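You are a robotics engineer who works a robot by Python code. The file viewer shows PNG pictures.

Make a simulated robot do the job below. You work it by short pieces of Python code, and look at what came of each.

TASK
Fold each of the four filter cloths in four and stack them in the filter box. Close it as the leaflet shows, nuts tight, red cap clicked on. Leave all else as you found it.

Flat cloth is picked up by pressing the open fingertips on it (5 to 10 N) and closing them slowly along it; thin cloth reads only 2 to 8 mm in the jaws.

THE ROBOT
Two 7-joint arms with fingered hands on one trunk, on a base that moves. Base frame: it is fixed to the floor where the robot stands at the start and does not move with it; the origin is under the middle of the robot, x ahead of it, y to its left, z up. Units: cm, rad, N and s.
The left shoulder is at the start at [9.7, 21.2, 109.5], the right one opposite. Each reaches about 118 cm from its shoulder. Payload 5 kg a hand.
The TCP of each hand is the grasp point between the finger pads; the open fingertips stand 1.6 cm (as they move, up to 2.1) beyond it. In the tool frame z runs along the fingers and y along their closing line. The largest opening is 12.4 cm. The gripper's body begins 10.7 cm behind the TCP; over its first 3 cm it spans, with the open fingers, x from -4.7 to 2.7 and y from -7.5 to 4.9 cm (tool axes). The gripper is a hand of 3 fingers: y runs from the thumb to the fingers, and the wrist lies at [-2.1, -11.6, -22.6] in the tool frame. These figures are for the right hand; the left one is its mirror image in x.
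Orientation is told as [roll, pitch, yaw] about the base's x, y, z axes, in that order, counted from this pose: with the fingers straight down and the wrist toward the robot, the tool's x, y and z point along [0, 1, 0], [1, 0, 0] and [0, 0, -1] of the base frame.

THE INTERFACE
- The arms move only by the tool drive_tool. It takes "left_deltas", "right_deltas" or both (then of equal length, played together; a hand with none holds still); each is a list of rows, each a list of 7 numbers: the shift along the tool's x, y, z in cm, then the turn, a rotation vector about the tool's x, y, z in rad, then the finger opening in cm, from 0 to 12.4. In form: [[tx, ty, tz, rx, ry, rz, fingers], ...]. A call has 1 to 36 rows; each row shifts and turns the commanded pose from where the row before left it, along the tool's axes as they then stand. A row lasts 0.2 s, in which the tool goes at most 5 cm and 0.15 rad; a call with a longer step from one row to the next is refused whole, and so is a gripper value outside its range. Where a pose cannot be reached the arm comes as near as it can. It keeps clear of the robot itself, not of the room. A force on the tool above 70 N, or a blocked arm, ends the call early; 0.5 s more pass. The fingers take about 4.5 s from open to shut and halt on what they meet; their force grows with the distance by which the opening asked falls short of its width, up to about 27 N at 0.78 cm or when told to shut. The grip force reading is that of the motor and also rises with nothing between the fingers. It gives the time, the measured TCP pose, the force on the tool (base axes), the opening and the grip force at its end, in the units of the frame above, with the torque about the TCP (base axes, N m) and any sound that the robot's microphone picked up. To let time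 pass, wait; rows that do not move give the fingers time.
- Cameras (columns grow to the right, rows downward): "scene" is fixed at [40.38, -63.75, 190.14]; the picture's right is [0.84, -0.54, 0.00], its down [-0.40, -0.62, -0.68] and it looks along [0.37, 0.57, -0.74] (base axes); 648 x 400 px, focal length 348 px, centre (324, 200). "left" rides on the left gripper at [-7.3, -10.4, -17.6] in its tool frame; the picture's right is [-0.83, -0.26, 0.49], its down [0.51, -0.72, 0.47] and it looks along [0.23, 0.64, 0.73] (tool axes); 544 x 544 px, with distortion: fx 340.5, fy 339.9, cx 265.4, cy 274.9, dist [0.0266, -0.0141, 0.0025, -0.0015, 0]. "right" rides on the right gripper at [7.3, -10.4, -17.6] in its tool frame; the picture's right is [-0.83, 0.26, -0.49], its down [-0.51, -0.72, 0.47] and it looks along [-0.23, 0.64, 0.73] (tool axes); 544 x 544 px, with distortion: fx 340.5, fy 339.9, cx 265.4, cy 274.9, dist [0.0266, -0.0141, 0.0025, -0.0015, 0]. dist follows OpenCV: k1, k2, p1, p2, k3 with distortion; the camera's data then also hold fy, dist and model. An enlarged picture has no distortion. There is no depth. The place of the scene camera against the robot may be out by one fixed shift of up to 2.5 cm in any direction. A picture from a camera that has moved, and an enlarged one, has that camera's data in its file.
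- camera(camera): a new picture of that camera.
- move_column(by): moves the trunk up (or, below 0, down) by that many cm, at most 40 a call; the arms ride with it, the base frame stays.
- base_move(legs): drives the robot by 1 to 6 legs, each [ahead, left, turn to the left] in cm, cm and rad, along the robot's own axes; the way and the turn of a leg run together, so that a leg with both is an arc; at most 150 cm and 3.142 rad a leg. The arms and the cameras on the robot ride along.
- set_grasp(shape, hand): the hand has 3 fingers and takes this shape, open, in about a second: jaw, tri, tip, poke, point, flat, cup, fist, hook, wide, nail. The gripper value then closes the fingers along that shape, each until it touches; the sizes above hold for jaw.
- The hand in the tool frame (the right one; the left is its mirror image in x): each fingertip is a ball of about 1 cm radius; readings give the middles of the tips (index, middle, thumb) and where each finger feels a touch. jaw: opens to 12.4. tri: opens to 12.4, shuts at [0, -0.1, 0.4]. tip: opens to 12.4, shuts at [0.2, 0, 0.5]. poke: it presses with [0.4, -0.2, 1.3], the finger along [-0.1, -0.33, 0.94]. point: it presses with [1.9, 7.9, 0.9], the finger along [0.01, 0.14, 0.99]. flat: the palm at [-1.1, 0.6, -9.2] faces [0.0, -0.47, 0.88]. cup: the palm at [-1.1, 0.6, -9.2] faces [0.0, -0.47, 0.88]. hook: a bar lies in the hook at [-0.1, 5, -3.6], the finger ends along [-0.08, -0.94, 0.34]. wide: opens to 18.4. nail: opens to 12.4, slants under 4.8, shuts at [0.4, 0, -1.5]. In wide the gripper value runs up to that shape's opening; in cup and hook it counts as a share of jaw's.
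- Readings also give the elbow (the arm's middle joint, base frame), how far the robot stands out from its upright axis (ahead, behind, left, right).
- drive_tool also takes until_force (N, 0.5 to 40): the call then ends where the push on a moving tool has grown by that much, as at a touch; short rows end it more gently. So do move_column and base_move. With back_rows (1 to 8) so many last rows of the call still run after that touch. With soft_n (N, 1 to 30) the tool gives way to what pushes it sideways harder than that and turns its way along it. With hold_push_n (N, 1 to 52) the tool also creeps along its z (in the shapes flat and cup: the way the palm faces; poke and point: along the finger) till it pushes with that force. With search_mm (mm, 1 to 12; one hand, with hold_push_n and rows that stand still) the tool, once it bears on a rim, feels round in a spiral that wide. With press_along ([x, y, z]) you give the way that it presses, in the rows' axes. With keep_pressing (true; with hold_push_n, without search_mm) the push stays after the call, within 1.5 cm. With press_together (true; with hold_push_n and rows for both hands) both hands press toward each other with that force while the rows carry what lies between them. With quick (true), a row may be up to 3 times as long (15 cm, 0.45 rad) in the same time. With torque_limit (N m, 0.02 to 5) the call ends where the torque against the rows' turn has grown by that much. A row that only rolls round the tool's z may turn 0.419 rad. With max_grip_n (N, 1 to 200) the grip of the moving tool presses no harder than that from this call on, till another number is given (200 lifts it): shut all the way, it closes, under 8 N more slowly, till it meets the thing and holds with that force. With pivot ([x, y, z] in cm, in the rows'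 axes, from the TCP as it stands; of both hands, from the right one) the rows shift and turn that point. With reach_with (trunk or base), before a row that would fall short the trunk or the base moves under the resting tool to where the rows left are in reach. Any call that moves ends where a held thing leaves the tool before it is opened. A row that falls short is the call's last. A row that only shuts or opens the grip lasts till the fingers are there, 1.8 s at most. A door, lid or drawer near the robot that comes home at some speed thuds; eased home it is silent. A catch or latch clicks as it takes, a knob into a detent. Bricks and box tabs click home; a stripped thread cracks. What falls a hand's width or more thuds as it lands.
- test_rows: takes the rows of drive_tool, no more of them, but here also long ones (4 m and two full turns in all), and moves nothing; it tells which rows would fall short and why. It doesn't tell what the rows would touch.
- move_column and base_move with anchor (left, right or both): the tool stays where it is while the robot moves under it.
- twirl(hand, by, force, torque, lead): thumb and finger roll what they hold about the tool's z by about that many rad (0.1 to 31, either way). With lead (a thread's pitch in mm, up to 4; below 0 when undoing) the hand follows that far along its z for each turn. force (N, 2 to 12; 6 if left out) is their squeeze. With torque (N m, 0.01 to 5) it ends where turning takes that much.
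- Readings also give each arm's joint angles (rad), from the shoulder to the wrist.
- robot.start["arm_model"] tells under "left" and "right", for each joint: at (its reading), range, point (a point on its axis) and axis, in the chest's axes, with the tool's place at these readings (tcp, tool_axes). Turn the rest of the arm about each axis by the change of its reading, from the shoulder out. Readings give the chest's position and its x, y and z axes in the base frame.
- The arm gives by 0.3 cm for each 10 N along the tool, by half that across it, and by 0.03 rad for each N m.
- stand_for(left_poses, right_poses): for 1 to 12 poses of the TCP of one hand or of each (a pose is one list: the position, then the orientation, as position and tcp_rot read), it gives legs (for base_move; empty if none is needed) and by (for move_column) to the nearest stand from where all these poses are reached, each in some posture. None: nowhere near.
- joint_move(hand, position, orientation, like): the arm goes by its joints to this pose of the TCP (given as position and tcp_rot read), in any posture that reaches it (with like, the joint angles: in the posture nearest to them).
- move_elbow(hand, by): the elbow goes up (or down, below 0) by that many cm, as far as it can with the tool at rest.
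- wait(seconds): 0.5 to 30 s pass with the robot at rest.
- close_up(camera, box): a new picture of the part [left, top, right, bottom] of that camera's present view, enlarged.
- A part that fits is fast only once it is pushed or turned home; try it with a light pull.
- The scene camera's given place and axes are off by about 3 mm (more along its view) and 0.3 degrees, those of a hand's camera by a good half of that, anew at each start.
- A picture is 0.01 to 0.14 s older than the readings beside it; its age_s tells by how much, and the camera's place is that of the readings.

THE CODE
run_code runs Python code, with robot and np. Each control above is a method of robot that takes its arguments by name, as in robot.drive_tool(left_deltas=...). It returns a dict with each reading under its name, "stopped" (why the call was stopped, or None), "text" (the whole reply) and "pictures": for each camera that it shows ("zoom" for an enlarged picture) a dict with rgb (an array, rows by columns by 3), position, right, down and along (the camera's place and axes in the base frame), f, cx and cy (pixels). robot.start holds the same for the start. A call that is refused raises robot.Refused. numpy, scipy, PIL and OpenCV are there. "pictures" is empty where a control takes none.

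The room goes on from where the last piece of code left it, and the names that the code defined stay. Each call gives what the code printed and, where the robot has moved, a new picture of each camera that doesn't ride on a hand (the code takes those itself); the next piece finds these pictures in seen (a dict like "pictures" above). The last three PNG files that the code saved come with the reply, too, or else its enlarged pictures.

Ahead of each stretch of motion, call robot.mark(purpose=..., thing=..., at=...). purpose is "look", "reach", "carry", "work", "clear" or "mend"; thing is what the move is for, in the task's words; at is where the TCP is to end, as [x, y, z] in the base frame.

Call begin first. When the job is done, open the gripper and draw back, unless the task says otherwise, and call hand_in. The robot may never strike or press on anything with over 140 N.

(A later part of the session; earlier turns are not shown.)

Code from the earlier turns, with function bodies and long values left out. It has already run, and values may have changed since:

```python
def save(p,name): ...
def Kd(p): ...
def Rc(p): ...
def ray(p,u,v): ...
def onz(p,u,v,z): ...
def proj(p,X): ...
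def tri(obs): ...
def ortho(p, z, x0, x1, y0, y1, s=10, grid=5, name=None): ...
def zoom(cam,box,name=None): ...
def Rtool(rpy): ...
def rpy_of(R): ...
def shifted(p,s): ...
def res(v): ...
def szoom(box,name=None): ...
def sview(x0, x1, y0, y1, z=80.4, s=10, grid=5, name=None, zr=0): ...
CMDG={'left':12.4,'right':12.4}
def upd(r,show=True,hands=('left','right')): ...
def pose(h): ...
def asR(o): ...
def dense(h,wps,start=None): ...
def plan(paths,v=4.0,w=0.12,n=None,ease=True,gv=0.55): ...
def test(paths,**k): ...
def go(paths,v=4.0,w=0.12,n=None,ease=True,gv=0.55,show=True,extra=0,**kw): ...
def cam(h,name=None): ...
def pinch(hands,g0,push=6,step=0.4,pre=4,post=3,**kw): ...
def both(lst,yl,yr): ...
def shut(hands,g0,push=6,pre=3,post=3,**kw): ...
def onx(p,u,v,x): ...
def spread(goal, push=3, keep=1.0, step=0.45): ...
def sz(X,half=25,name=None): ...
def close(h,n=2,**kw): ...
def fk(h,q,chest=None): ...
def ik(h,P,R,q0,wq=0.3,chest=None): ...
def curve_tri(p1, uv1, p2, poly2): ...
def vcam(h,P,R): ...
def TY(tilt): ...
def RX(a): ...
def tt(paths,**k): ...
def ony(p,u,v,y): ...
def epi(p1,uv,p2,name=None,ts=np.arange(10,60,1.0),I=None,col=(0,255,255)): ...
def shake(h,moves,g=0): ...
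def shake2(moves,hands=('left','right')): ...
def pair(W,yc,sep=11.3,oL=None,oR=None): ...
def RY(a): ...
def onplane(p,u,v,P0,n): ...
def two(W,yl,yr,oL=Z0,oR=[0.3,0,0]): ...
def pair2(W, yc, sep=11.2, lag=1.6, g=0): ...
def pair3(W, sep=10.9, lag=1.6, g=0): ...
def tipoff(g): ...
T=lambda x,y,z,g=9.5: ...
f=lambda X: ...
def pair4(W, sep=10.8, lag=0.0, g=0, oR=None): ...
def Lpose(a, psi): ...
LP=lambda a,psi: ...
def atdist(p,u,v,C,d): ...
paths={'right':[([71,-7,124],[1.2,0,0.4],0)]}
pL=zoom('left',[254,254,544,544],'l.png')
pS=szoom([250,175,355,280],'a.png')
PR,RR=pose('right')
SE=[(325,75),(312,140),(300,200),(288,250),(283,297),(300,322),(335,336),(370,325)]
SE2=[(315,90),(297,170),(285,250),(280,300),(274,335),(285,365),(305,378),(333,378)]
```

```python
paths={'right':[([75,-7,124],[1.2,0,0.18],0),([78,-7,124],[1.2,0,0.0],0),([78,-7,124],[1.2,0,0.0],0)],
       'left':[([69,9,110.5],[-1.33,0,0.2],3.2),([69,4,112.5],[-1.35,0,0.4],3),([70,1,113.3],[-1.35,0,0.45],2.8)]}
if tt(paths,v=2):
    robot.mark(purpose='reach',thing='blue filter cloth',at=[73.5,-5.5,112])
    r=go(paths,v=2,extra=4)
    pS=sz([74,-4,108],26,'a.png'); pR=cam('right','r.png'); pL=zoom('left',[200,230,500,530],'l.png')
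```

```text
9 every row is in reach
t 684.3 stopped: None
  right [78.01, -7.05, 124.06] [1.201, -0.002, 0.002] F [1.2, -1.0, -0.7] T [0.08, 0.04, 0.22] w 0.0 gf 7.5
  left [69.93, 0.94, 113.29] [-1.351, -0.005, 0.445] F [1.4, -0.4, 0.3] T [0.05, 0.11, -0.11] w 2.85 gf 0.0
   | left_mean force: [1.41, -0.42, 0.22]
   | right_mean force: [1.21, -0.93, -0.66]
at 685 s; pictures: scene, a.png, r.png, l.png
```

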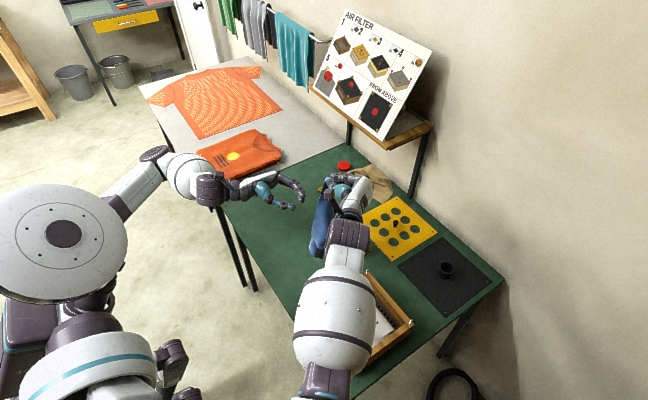

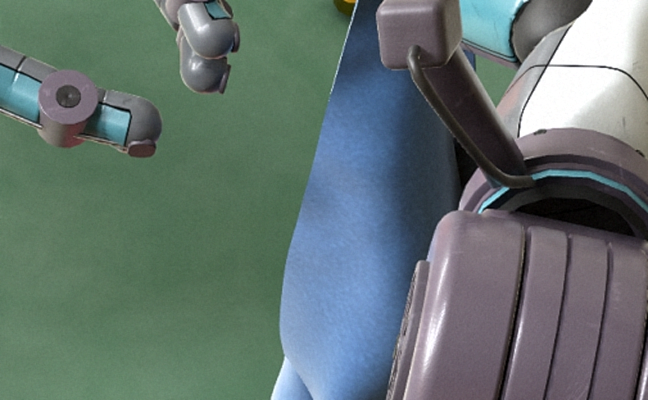

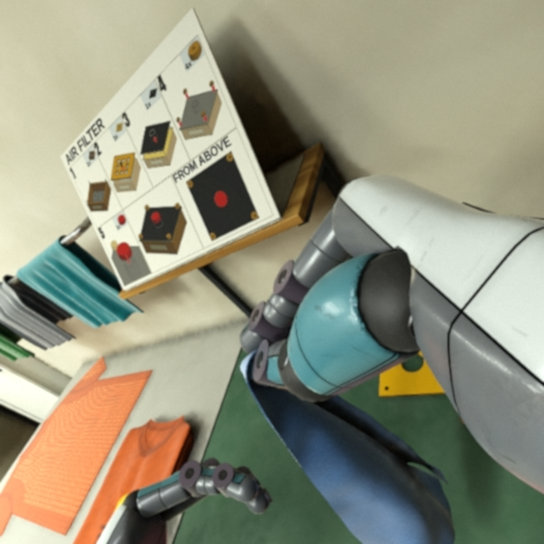

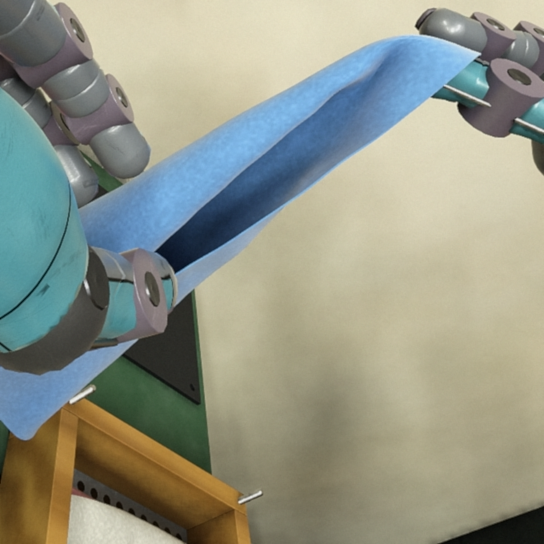

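```python
P,R=pose('left');PR,RR=pose('right')
SE=[(356,0),(341,60),(330,100),(305,200),(285,270),(280,330),(285,355)]
RE=[(243,372),(255,400),(275,432),(300,465),(330,505),(360,544)]
for uv in [(380,135),(330,171),(280,208),(230,240),(180,270)]:
    a=curve_tri(pL,uv,pS,SE);b=curve_tri(pL,uv,pR,RE);print(uv,a[0],a[1],b[0],b[1],R.T@(a[0]-P),np.linalg.norm(a[0]-PR).round(1))
print('scene corner',onz(pS,285,355,97.5), 'inner flute',[onplane(pL,u,v,P+R@[0,0,7.5],R[:,2]).round(1) for u,v in [(330,100),(240,175),(160,250)]])
```

```text
(380, 135) [ 74.3  -5.8 120.7] 0.02 [ 74.5  -5.9 120.7] 0.01 [-8.96  1.08  6.16] 5.2
(330, 171) [ 74.   -5.6 118.4] 0.0 [ 74.1  -5.7 118.4] 0.01 [-6.65  0.88  6.36] 7.1
(280, 208) [ 73.5  -5.4 116. ] 0.01 [ 73.6  -5.5 115.9] 0.02 [-4.23  0.51  6.49] 9.4
(230, 240) [ 73.2  -5.1 113.5] 0.02 [ 73.2  -5.2 113.5] 0.02 [-1.7   0.35  6.65] 11.8
(180, 270) [ 72.9  -4.8 111. ] 0.0 [ 72.9  -4.7 111. ] 0.03 [0.83 0.2  6.8 ] 14.2
scene corner [72.53 -2.77 97.5 ] inner flute [array([ 77.8,  -5.4, 119.7]), array([ 76.3,  -4.9, 114.7]), array([ 74.6,  -4.6, 110. ])]
at 685 s; pictures: none, as the robot has not moved
```

```python
paths={'left':[(P+R@[-3.3,0.4,4],R,1.7),(P+R@[-3.5,0.65,8.0],R,1.5)]}
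if tt(paths,v=1.8):
    r=go(paths,v=1.8)
    pS=sz([74,-4,112],16,'a.png'); pR=zoom('right',[190,340,380,530],'r.png'); pL=zoom('left',[220,250,440,470],'l.png')
```

```text
7 every row is in reach
t 689.3 stopped: None
  left [74.29, -6.46, 114.91] [-1.349, -0.003, 0.45] F [1.3, -0.7, 0.3] T [0.06, 0.1, -0.05] w 1.63 gf 0.0
at 690 s; pictures: scene, a.png, r.png, l.png
```

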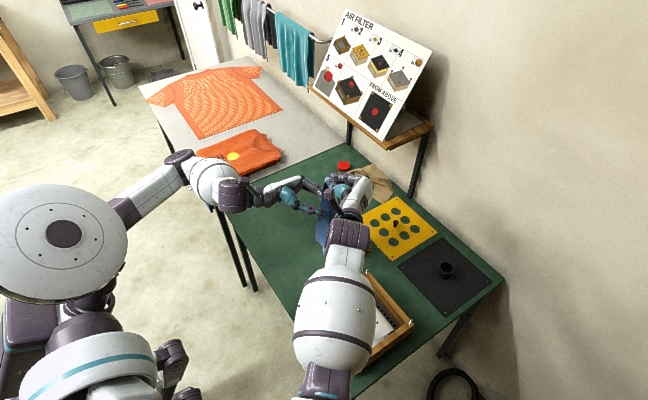

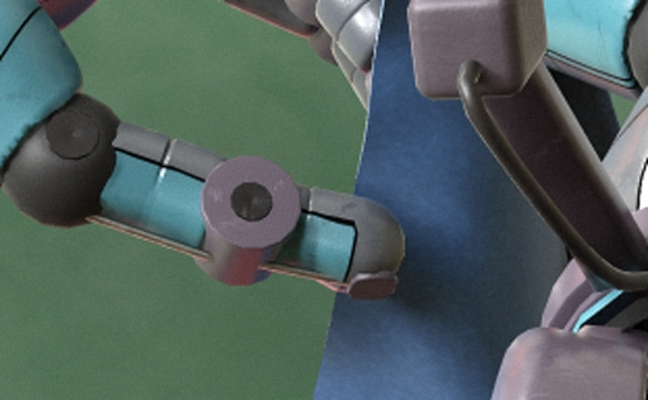

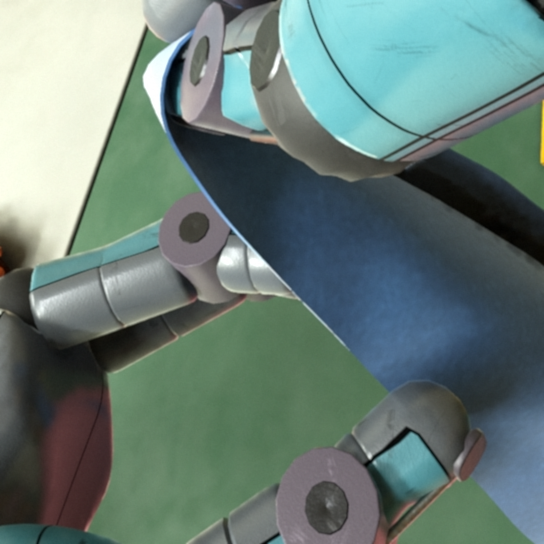

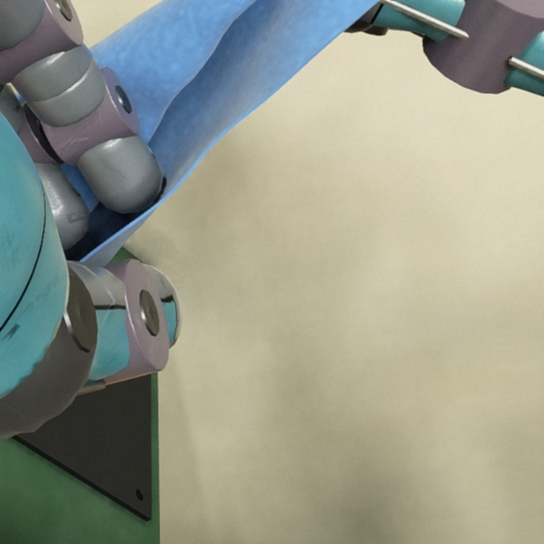

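```python
robot.mark(purpose='work',thing='blue filter cloth',at=[72.7,-5,100])
paths={'left':[([73.8,-6.2,111],[-1.35,0,0.38],0.7),([73.2,-5.8,107],[-1.38,0,0.25],0.7),([72.6,-5.3,103],[-1.4,0,0.1],0.7)]}
if tt(paths,v=1.5):
    r=go(paths,v=1.5,until_force=4)
    pS=sz([73,-4,101],16,'a.png'); pR=zoom('right',[290,400,434,544],'r.png'); pL=zoom('left',[170,270,400,500],'l.png')
```

```text
10 every row is in reach
t 695.7 stopped: None
  left [72.62, -5.29, 102.95] [-1.398, 0.002, 0.1] F [1.5, -0.6, 0.6] T [0.11, 0.1, -0.18] w 0.76 gf 0.0
at 696 s; pictures: scene, a.png, r.png, l.png
```

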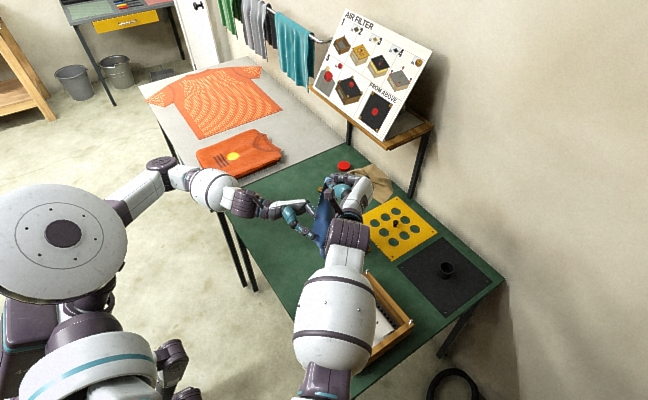

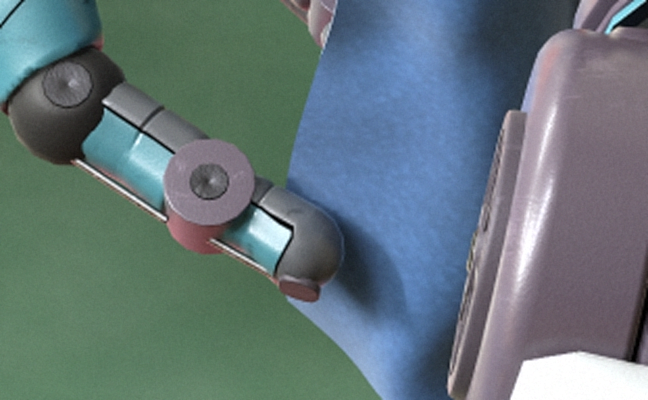

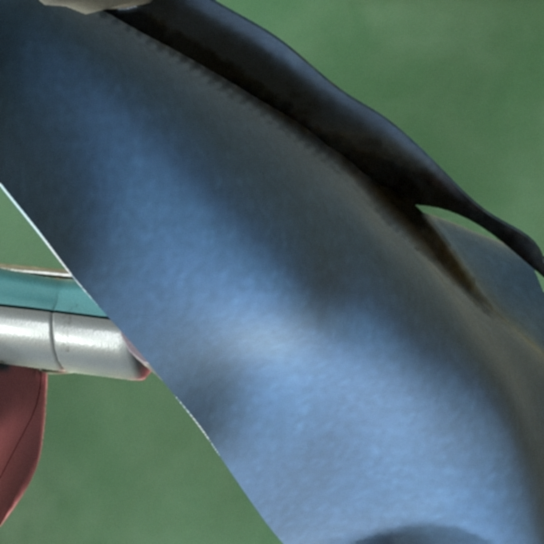

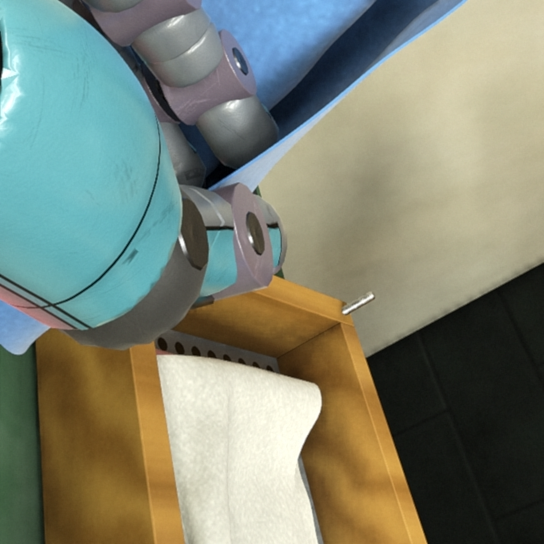

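```python
P,R=pose('left');PR,RR=pose('right')
for uv in [(287,300),(286,185),(325,45),(350,355)]:
    X=onplane(pS,*uv,P,R[:,1]);print(uv,X.round(1),R.T@(X-P),np.linalg.norm(X-PR).round(1))
print(atdist(pS,287,300,PR,27.3)[1])
```

```text
(287, 300) [72.3 -2.7 96. ] [ 7.26 -0.   -1.34] 28.9
(286, 185) [ 72.4  -2.9 101.1] [ 2.21 -0.   -2.05] 24.0
(325, 45) [ 72.6  -4.7 108.5] [-5.35  0.   -1.49] 16.7
(350, 355) [72.6 -5.4 96.5] [ 6.28 -0.    1.25] 28.1
[71.75 -3.79 97.69]
at 696 s; pictures: none, as the robot has not moved
```

```python
r=go({'left':[(P+R@[3.6,-0.2,0.1],R,0.7)]},v=1.3)
pS=sz([72,-4,99],10,'a.png')
close('left',3,max_grip_n=7)
print(np.linalg.norm(pose('left')[0]-pose('right')[0]))
pS2=sz([72,-4,99],10,'b.png'); pL=zoom('left',[190,290,370,470],'l.png')
```

```text
t 697.4 stopped: None
  left [72.37, -4.84, 99.46] [-1.398, 0.004, 0.1] F [1.2, -0.3, 0.7] T [0.12, 0.12, -0.18] w 0.76 gf 0.0
t 699.1 stopped: None
  left [72.37, -4.84, 99.46] [-1.398, 0.004, 0.1] F [1.5, -0.5, 0.9] T [0.08, 0.09, -0.16] w 0.0 gf 7.1
   | left_mean force: [1.35, -0.44, 0.51]
   | right_mean force: [1.16, -1.08, -1.01]
   tips [[-0.95, 0.63, 0.61], [1.59, 0.43, 0.51], [0.04, -0.98, 0.52]]
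25.324251222889103
at 700 s; pictures: scene, a.png, b.png, l.png
```

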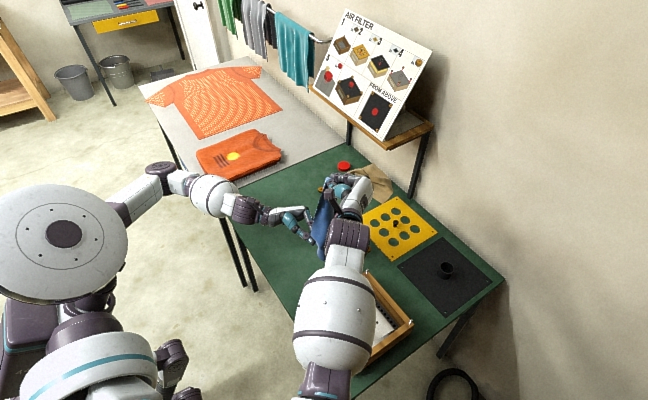

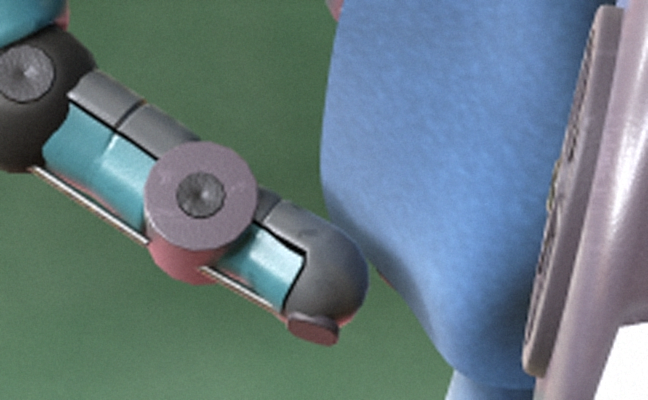

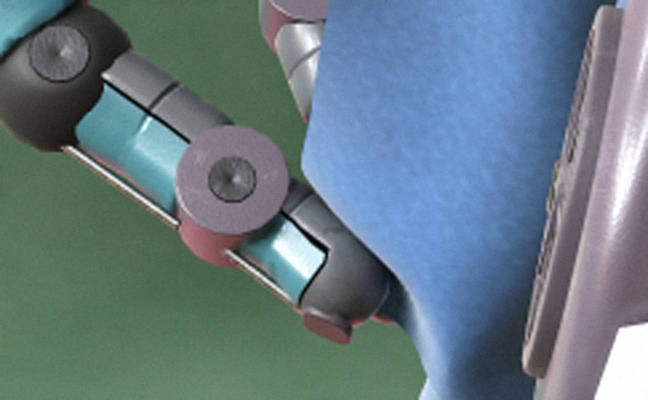

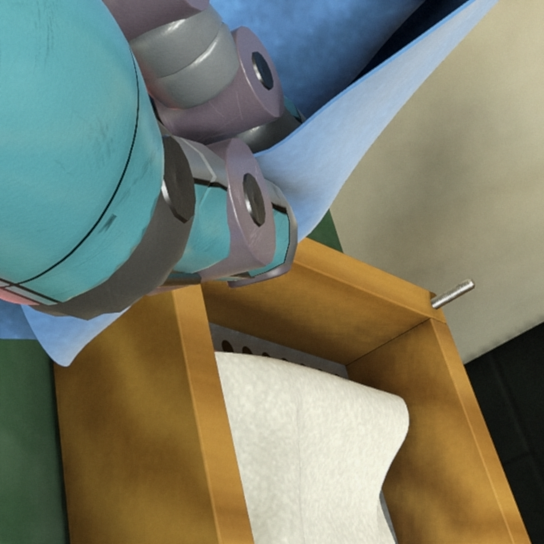

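```python
paths={'left':[([70,4,101.5],[-1.1,0,0.05],0),([66,12.2,107.5],[-0.65,0,0],0),([61,16.3,116],[-0.2,0,0],0)],
       'right':[([73.5,-7.3,122.8],[1.05,0,0],0),([67.5,-7.7,120.7],[0.85,0,0],0),([61,-8,116],[0.65,0,0],0)]}
if tt(paths,v=3):
    d=np.linalg.norm(plan.trace['left'][0]-plan.trace['right'][0],axis=1);print(d)
    robot.mark(purpose='work',thing='blue filter cloth',at=[61,16.3,116])
    r=go(paths,v=3,extra=3)
    pS=sz([61,4,102],42,'a.png'); pR=cam('right','r.png'); pL=cam('left','l.png')
```

```text
13 every row is in reach
[25.16 24.87 24.57 24.38 24.27 24.16 24.07 23.96 23.78 23.7  23.81 24.09
 24.3 ]
t 705.3 stopped: None
  left [60.87, 16.35, 115.9] [-0.204, -0.007, -0.005] F [0.9, -0.6, 0.1] T [0.1, 0.15, -0.02] w 0.0 gf 6.5
  right [61.0, -7.95, 116.0] [0.649, -0.002, -0.002] F [0.7, -0.6, -0.2] T [0.07, 0.1, 0.08] w 0.0 gf 7.0
   | left_mean force: [0.79, -0.35, 0.26]
   | right_mean force: [0.45, -0.54, -0.25]
at 706 s; pictures: scene, a.png, r.png, l.png
```

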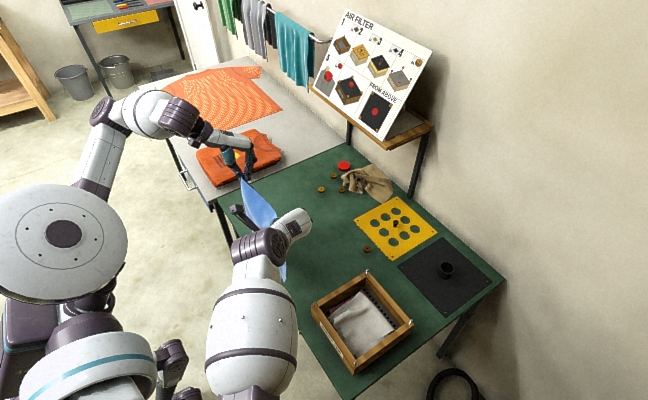

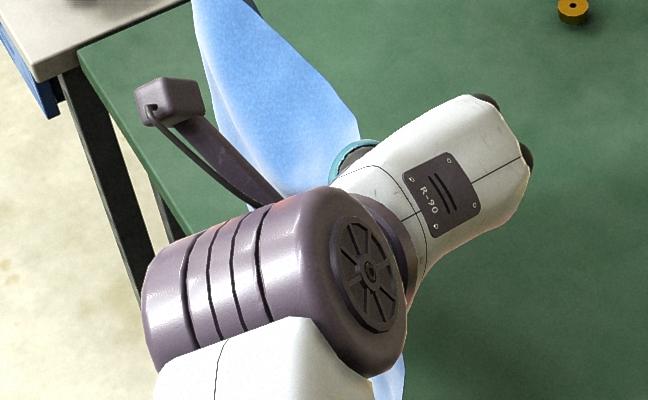

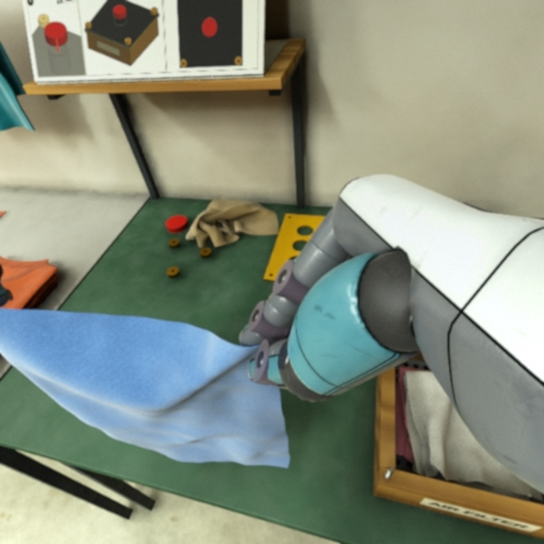

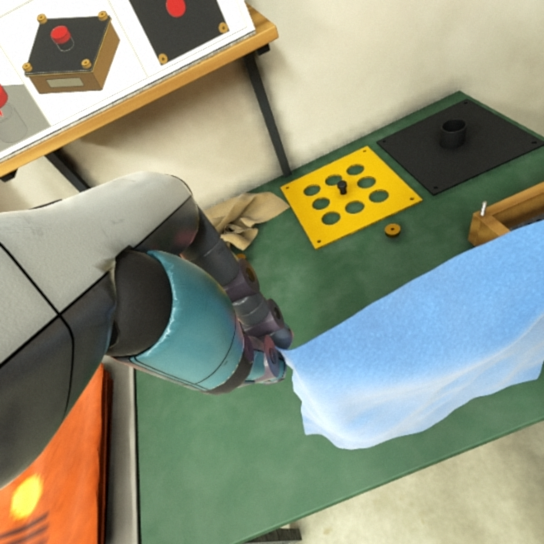

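```python
r=go({'left':[([60,18.6,112],[-0.2,0,0],0)],'right':[([60,-8,112],[0.55,0,0],0)]},v=0.5,until_force=1.5,ease=False)
PL,_=pose('left');PR,_=pose('right');print(np.linalg.norm(PL-PR))
pR=cam('right','r.png'); pL=cam('left','l.png')
```

```text
t 710.0 stopped: None
  left [60.02, 18.58, 111.99] [-0.199, 0.0, 0.006] F [1.1, -0.5, 0.2] T [0.09, 0.2, -0.04] w 0.0 gf 7.1
  right [60.0, -7.96, 112.04] [0.546, 0.002, -0.004] F [0.6, -0.4, -0.5] T [0.07, 0.07, 0.05] w 0.0 gf 7.1
26.540054634457707
at 711 s; pictures: scene, r.png, l.png
```

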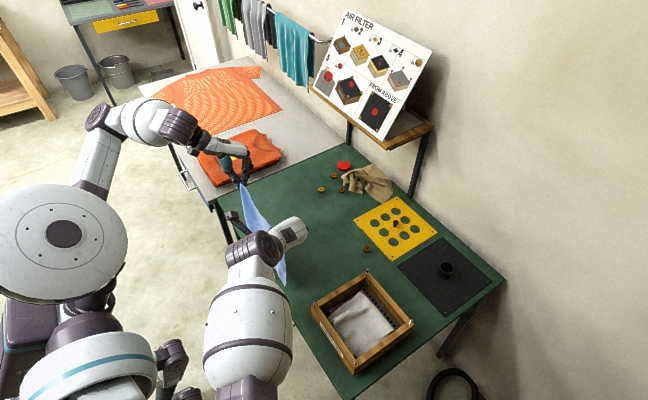

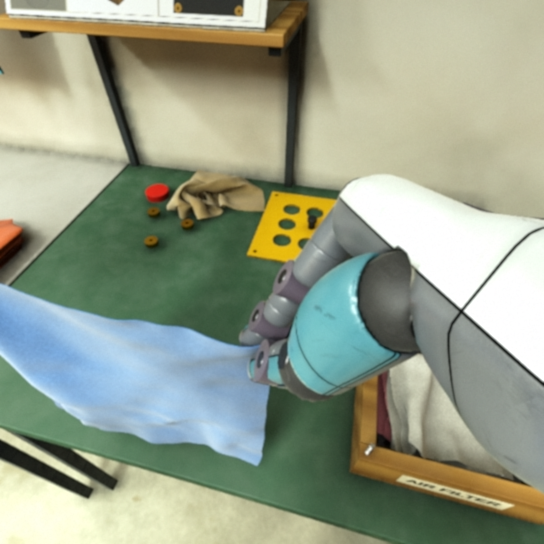

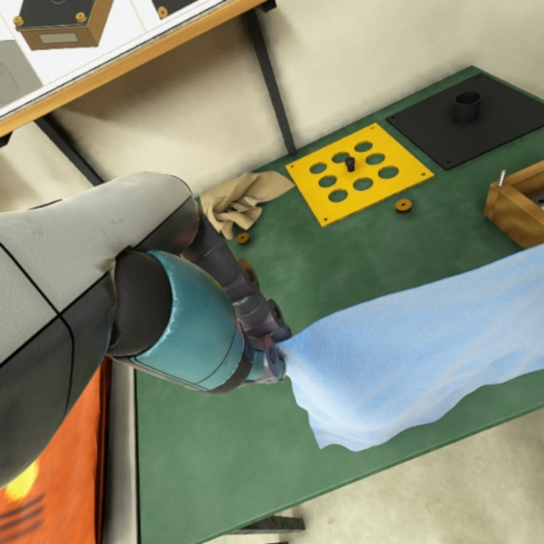

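```python
W=[(58.6,109.8,0),(62.5,108,0.1),(67.5,104.6,0.2),(73,99.5,0.3),(79,92.7,0.4),(83.8,86.7,0.5),(86.6,83.8,0.5)]
paths=two(W,20.9,-5.5,oL=[-0.2,0,0],oR=[0.5,0,0])
if tt(paths,v=2.2):
    robot.mark(purpose='work',thing='blue filter cloth',at=[86.6,20.9,83.8])
    r=go(paths,v=2.2)
    sview(52,96,-16,30,s=12,name='a.png'); pR=cam('right','r.png'); pL=cam('left','l.png')
```

```text
21 every row is in reach
t 716.0 stopped: None
  left [86.48, 20.93, 83.59] [-0.197, 0.503, 0.0] F [1.4, -0.4, 0.4] T [0.08, 0.24, -0.09] w 0.0 gf 7.2
  right [86.59, -5.46, 83.78] [0.501, 0.497, 0.0] F [0.6, -0.3, -0.4] T [0.03, 0.13, 0.02] w 0.0 gf 7.3
at 716 s; pictures: scene, a.png, r.png, l.png
```

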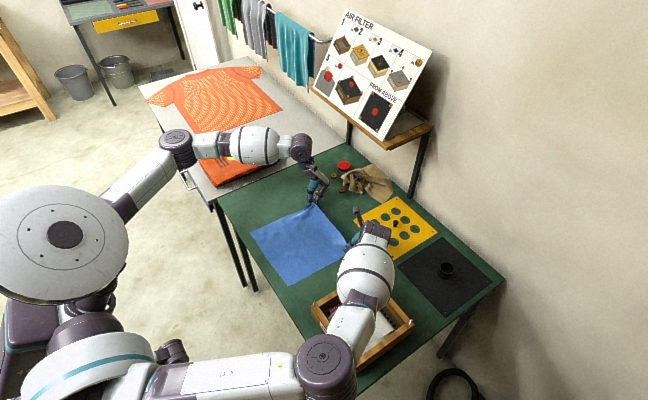

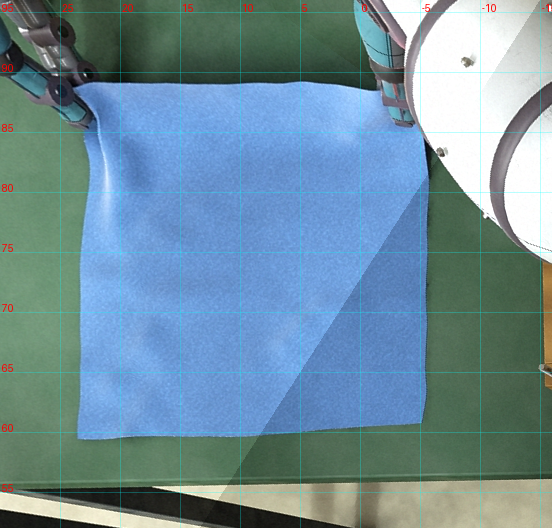

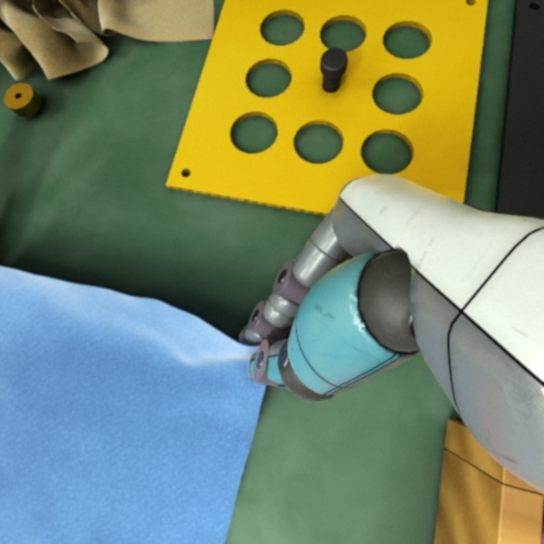

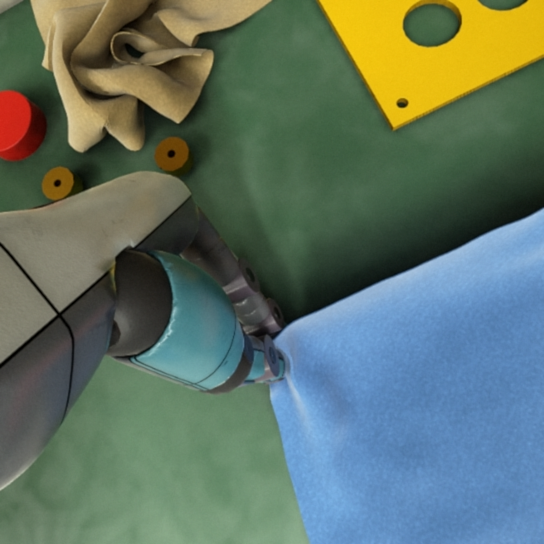

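```python
robot.mark(purpose='clear',thing='blue filter cloth',at=[75,0,92])
r=robot.drive_tool(left_deltas=[[0,0,0,0,0,0,1.5]],right_deltas=[[0,0,0,0,0,0,1.5]]);upd(r,show=False);CMDG.update(left=1.5,right=1.5)
PL,RL=pose('left');PR,RR=pose('right')
paths={'left':[(PL+[2.8,0.5,2.2],RL,2.0),([88,19,91],[-0.15,0.3,0],3),([81,8,93],[-0.05,0.1,0],4.5),([75.5,-1.5,90],[0,0,0],5.5)],
       'right':[(PR+[2.6,-1,2.2],RR,2.0),([87,-11,93],[0.6,0.35,0],2.4),([78,-22,100],[0.95,0.12,0],2.8),([72,-27,104],[1.2,0,0],3)]}
if tt(paths,v=3):
    r=go(paths,v=3)
    sview(52,96,-16,30,s=12,name='a.png'); pL=cam('left'); ortho(pL,80.5,55,94,-14,12,s=14,name='l.png')
```

```text
15 every row is in reach
t 720.7 stopped: None
  left [75.53, -1.51, 90.04] [-0.005, 0.002, 0.002] F [1.1, -0.6, 0.3] T [0.1, 0.2, 0.0] w 5.43 gf 0.0
  right [72.03, -27.0, 104.01] [1.199, 0.0, 0.0] F [0.8, -1.0, -0.7] T [0.12, 0.02, 0.16] w 3.0 gf 0.1
at 721 s; pictures: scene, a.png, l.png
```

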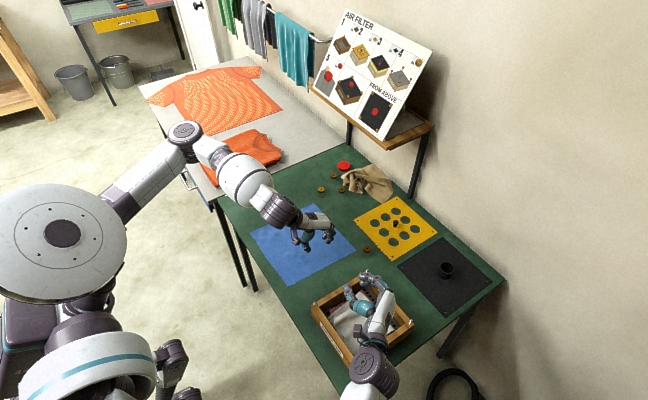

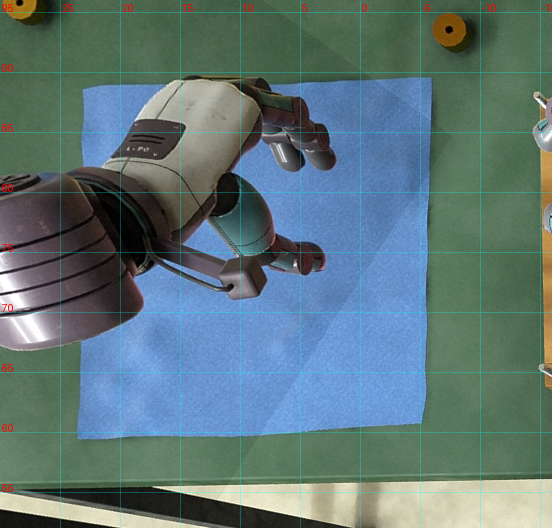

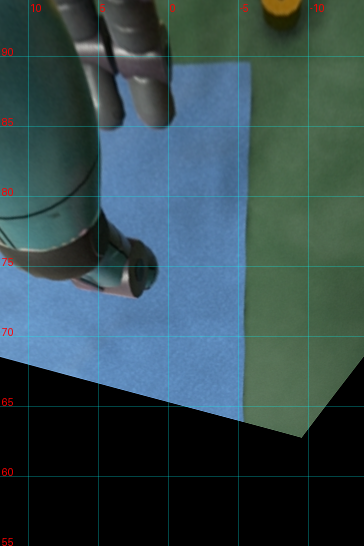

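```python
o=[0,-0.01,0]
paths={'left':[([75.7,-3.4,85.5],o,5.5),([75.7,-3.6,82.0],o,5.5)]}
robot.mark(purpose='reach',thing='blue filter cloth',at=[75.7,-3.6,81.7])
r=go(paths,v=2.5)
robot.mark(purpose='work',thing='blue filter cloth',at=[75.7,-3.6,81.7])
shut(('left',),5.5,push=7,max_grip_n=7)
pL=zoom('left',[200,280,380,460],'l.png'); sview(52,96,-16,30,s=12,name='a.png'); pR=zoom('right',[100,400,244,544],'r.png')
```

```text
t 722.8 stopped: None
  left [75.8, -3.57, 82.15] [0.005, -0.014, 0.002] F [1.3, -0.6, 0.2] T [0.09, 0.22, 0.01] w 5.47 gf 0.0
t 726.8 stopped: None
  left [75.73, -3.6, 81.79] [0.004, -0.014, 0.002] F [0.3, 0.2, 7.9] T [0.08, 0.32, -0.01] w 0.0 gf 6.6
   | left_mean force: [-0.1, -0.38, 6.41]
   | left_touch: [-, -, [-0.38, -1.92, 1.66]]
   | right_mean force: [0.88, -1.17, -0.58]
   tips [[-0.8, 0.28, 0.56], [1.41, 0.21, 0.52], [0.04, -1.3, 0.38]]
at 727 s; pictures: scene, l.png, a.png, r.png
```

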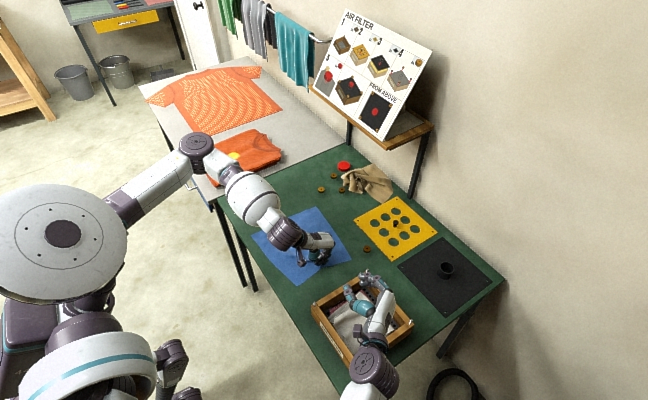

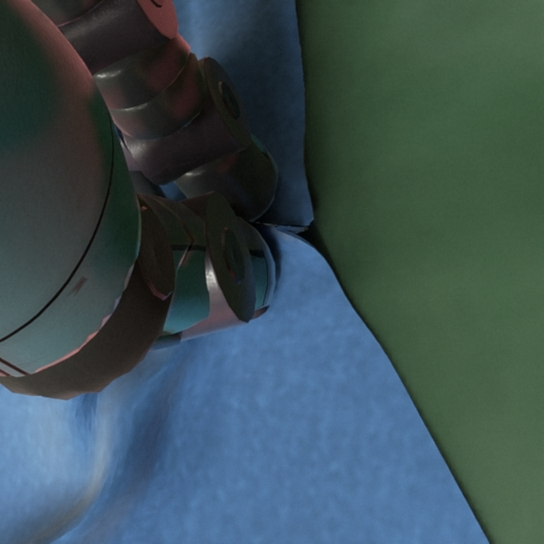

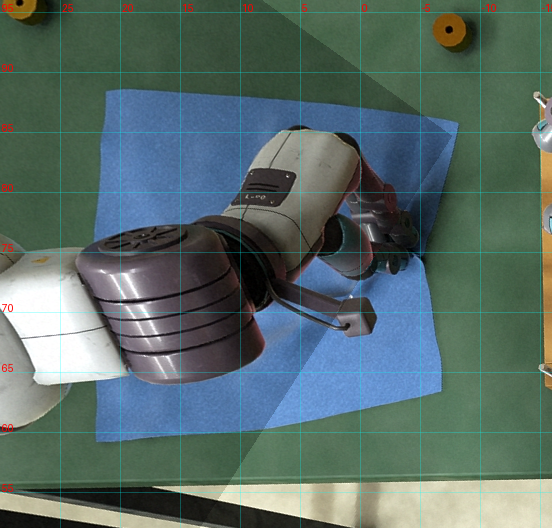

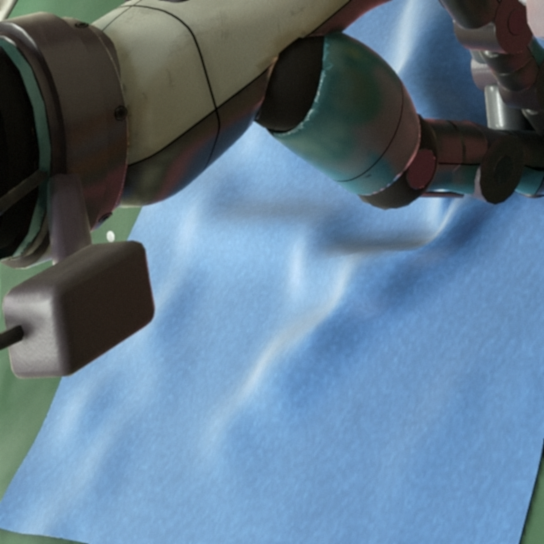

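```python
paths={'left':[([75.7,-3.4,88],[-0.1,0,0],0),([75.6,-2.5,94],[-0.3,0,0],0),([75.5,-2,99],[-0.5,0,0],0)],
       'right':[([73,-26,103.3],[1.18,0,0],3),([74,-24,102],[1.12,0,0],3),([75,-22,100],[1.05,0,0],3)]}
if tt(paths,v=2):
    robot.mark(purpose='work',thing='blue filter cloth',at=[75.5,-2,99])
    r=go(paths,v=2,extra=2)
    pS=sz([75,-3,90],24,'a.png'); pR=zoom('right',[90,270,320,500],'r.png'); pL=zoom('left',[210,310,420,520],'l.png')
```

```text
11 every row is in reach
t 729.8 stopped: None
  left [75.56, -1.93, 98.59] [-0.503, 0.0, -0.003] F [1.1, 0.0, 0.4] T [0.05, 0.19, -0.12] w 0.0 gf 3.2
  right [75.05, -21.94, 99.95] [1.053, -0.002, -0.003] F [0.6, -0.8, -0.5] T [0.09, 0.04, 0.11] w 3.04 gf 0.0
   | left_mean force: [1.08, -0.37, 0.19]
   | right_mean force: [0.69, -0.99, -0.6]
at 730 s; pictures: scene, a.png, r.png, l.png
```

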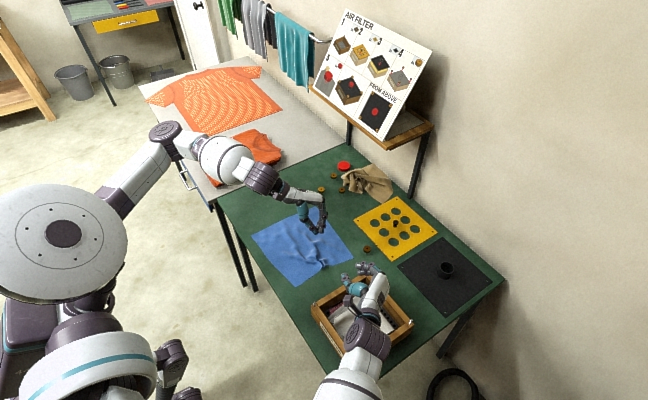

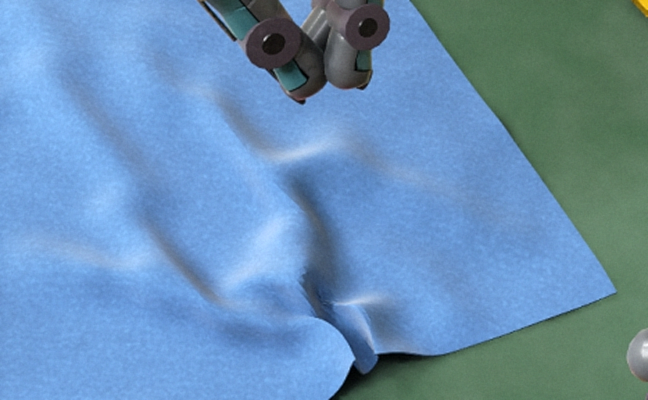

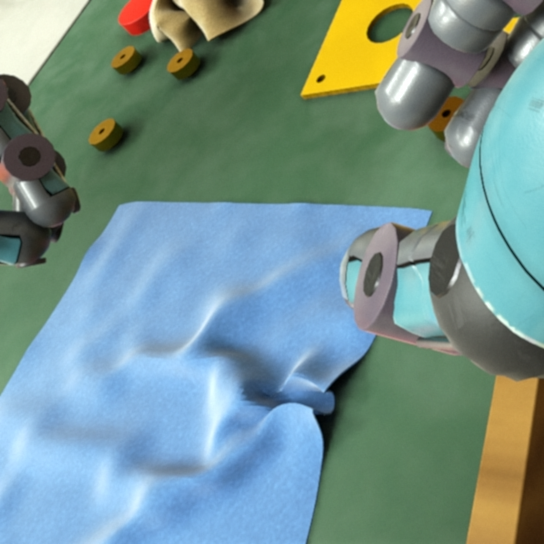

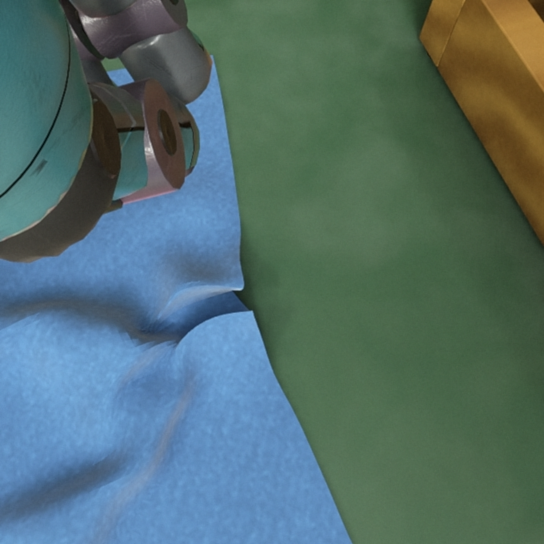

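```python
print(onz(pL,243,290,81.2),onz(pL,252,312,81.2),onz(pS,378,353,81.2),onz(pS,353,360,81.2))
o=[0,-0.01,0]
robot.mark(purpose='mend',thing='blue filter cloth',at=[75.3,-3.6,81.8])
r=go({'left':[([75.3,-3.4,88],[-0.1,0,0],0.6),([75.3,-3.6,82.1],o,1.0)]},v=3)
rows=[[0,0,0,0,0,0,1.0]]*4+[[0,0,0,0,0,0,float(g)] for g in np.linspace(1.5,7.3,13)]+[[0,0,0,0,0,0,7.3]]*2
r=robot.drive_tool(left_deltas=rows,hold_push_n=4);upd(r,hands=('left',));CMDG['left']=7.3
pL=zoom('left',[180,240,420,480],'l.png'); sview(52,96,-16,30,s=12,name='a.png'); pR=zoom('right',[90,300,334,544],'r.png')
```

```text
[75.77 -5.47 81.2 ] [74.89 -5.52 81.2 ] [75.88 -5.48 81.2 ] [74.79 -5.19 81.2 ]
t 731.9 stopped: None
  left [75.32, -3.54, 82.11] [0.005, -0.007, -0.004] F [1.2, -0.5, 0.4] T [0.08, 0.22, 0.0] w 0.95 gf 0.0
t 737.2 stopped: None
  left [75.24, -3.57, 81.68] [0.005, -0.005, -0.004] F [-0.2, -0.3, 5.8] T [0.04, 0.37, -0.02] w 6.95 gf 4.6
   | left_mean force: [1.34, -0.35, 3.43]
   | left_touch: [-, -, [-0.51, -5.13, 1.56]]
   | right_mean force: [0.78, -1.21, -0.58]
at 738 s; pictures: scene, l.png, a.png, r.png
```

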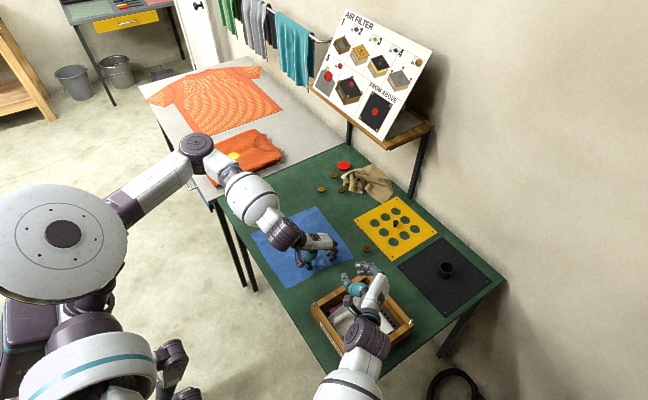

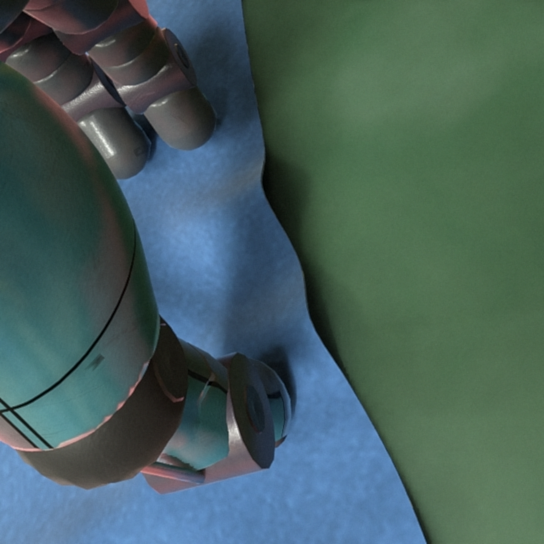

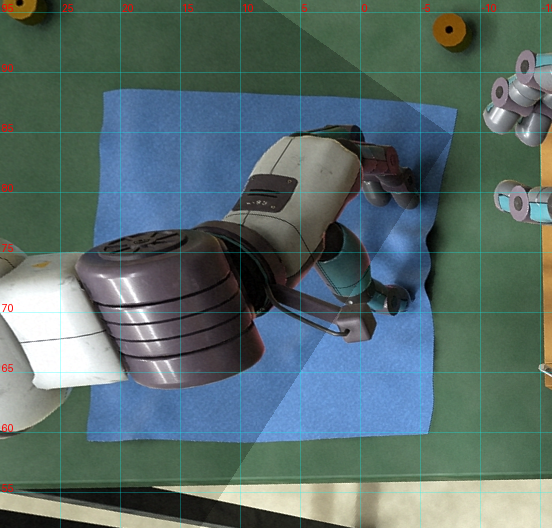

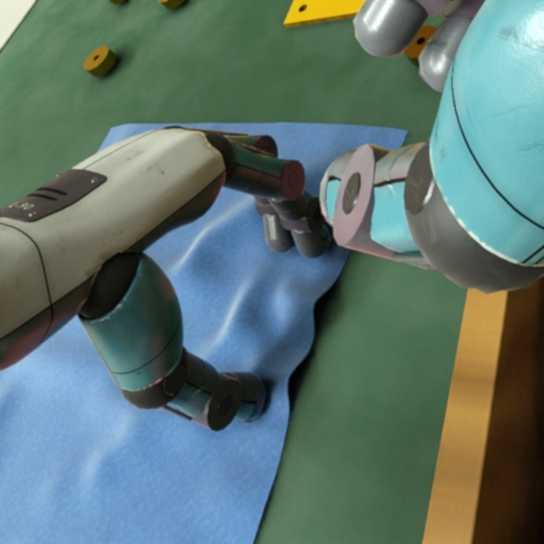

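```python
o=[0,0.0,0]
robot.mark(purpose='mend',thing='blue filter cloth',at=[74.1,-3.7,81.8])
r=go({'left':[([75.1,-3.6,83.6],o,6.9),([74.2,-3.7,84],o,4.2),([74.1,-3.7,82.1],o,3.8)]},v=1.2)
shut(('left',),3.8,push=6,max_grip_n=7)
pL=zoom('left',[220,300,360,440],'l.png'); sview(52,96,-16,30,s=12,name='a.png'); pR=zoom('right',[140,380,280,520],'r.png')
```

```text
t 740.1 stopped: None
  left [74.11, -3.7, 81.85] [-0.002, -0.002, 0.005] F [1.2, -0.3, 0.7] T [0.07, 0.25, -0.01] w 3.88 gf 0.0
t 743.7 stopped: None
  left [74.07, -3.74, 81.77] [-0.004, 0.0, 0.005] F [-0.7, -1.0, 6.4] T [0.08, 0.32, 0.02] w 0.0 gf 7.2
   | left_mean force: [-0.04, -0.52, 5.81]
   | right_mean force: [1.1, -1.43, -0.6]
   tips [[-0.82, 0.36, 0.51], [1.65, 0.06, 0.45], [0.08, -0.72, 0.47]]
at 744 s; pictures: scene, l.png, a.png, r.png
```

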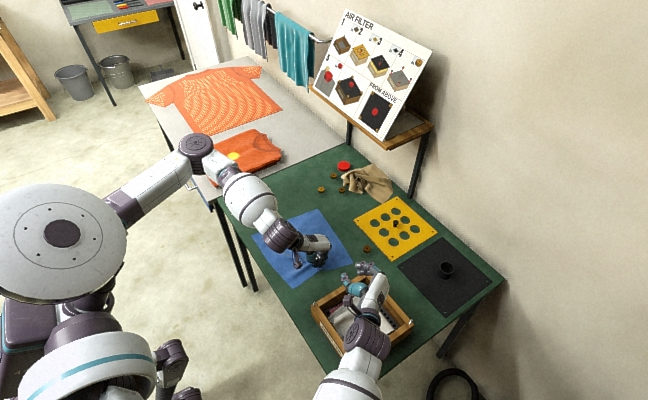

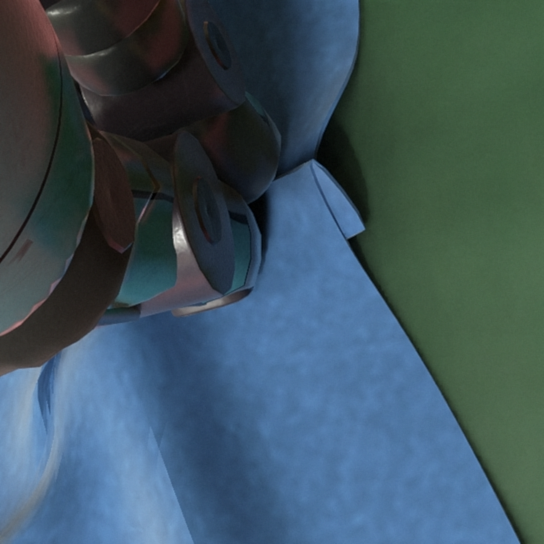

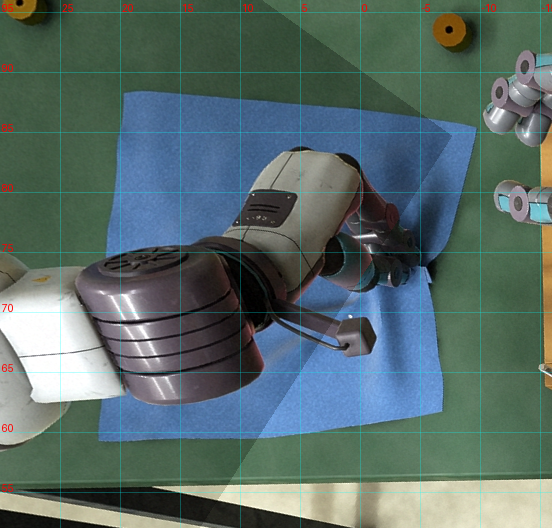

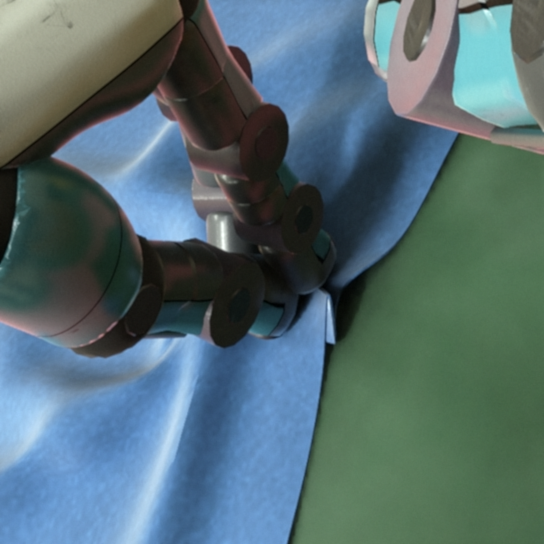

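```python
r=go({'left':[([74.1,-3.7,85],[-0.03,0,0],0)]},v=1.2,extra=1)
print(r['left_fingertips'])
pL=zoom('left',[220,300,380,460],'l.png'); pS=sz([74,-4,83],12,'a.png'); pR=zoom('right',[130,360,290,520],'r.png')
```

```text
t 745.4 stopped: None
  left [74.11, -3.66, 84.72] [-0.025, -0.002, -0.004] F [0.9, -0.7, 0.3] T [0.11, 0.17, 0.02] w 0.0 gf 3.2
[[-0.91, 0.6, 0.54], [1.57, 0.49, 0.52], [0.04, -0.73, 0.3]]
at 746 s; pictures: scene, l.png, a.png, r.png
```

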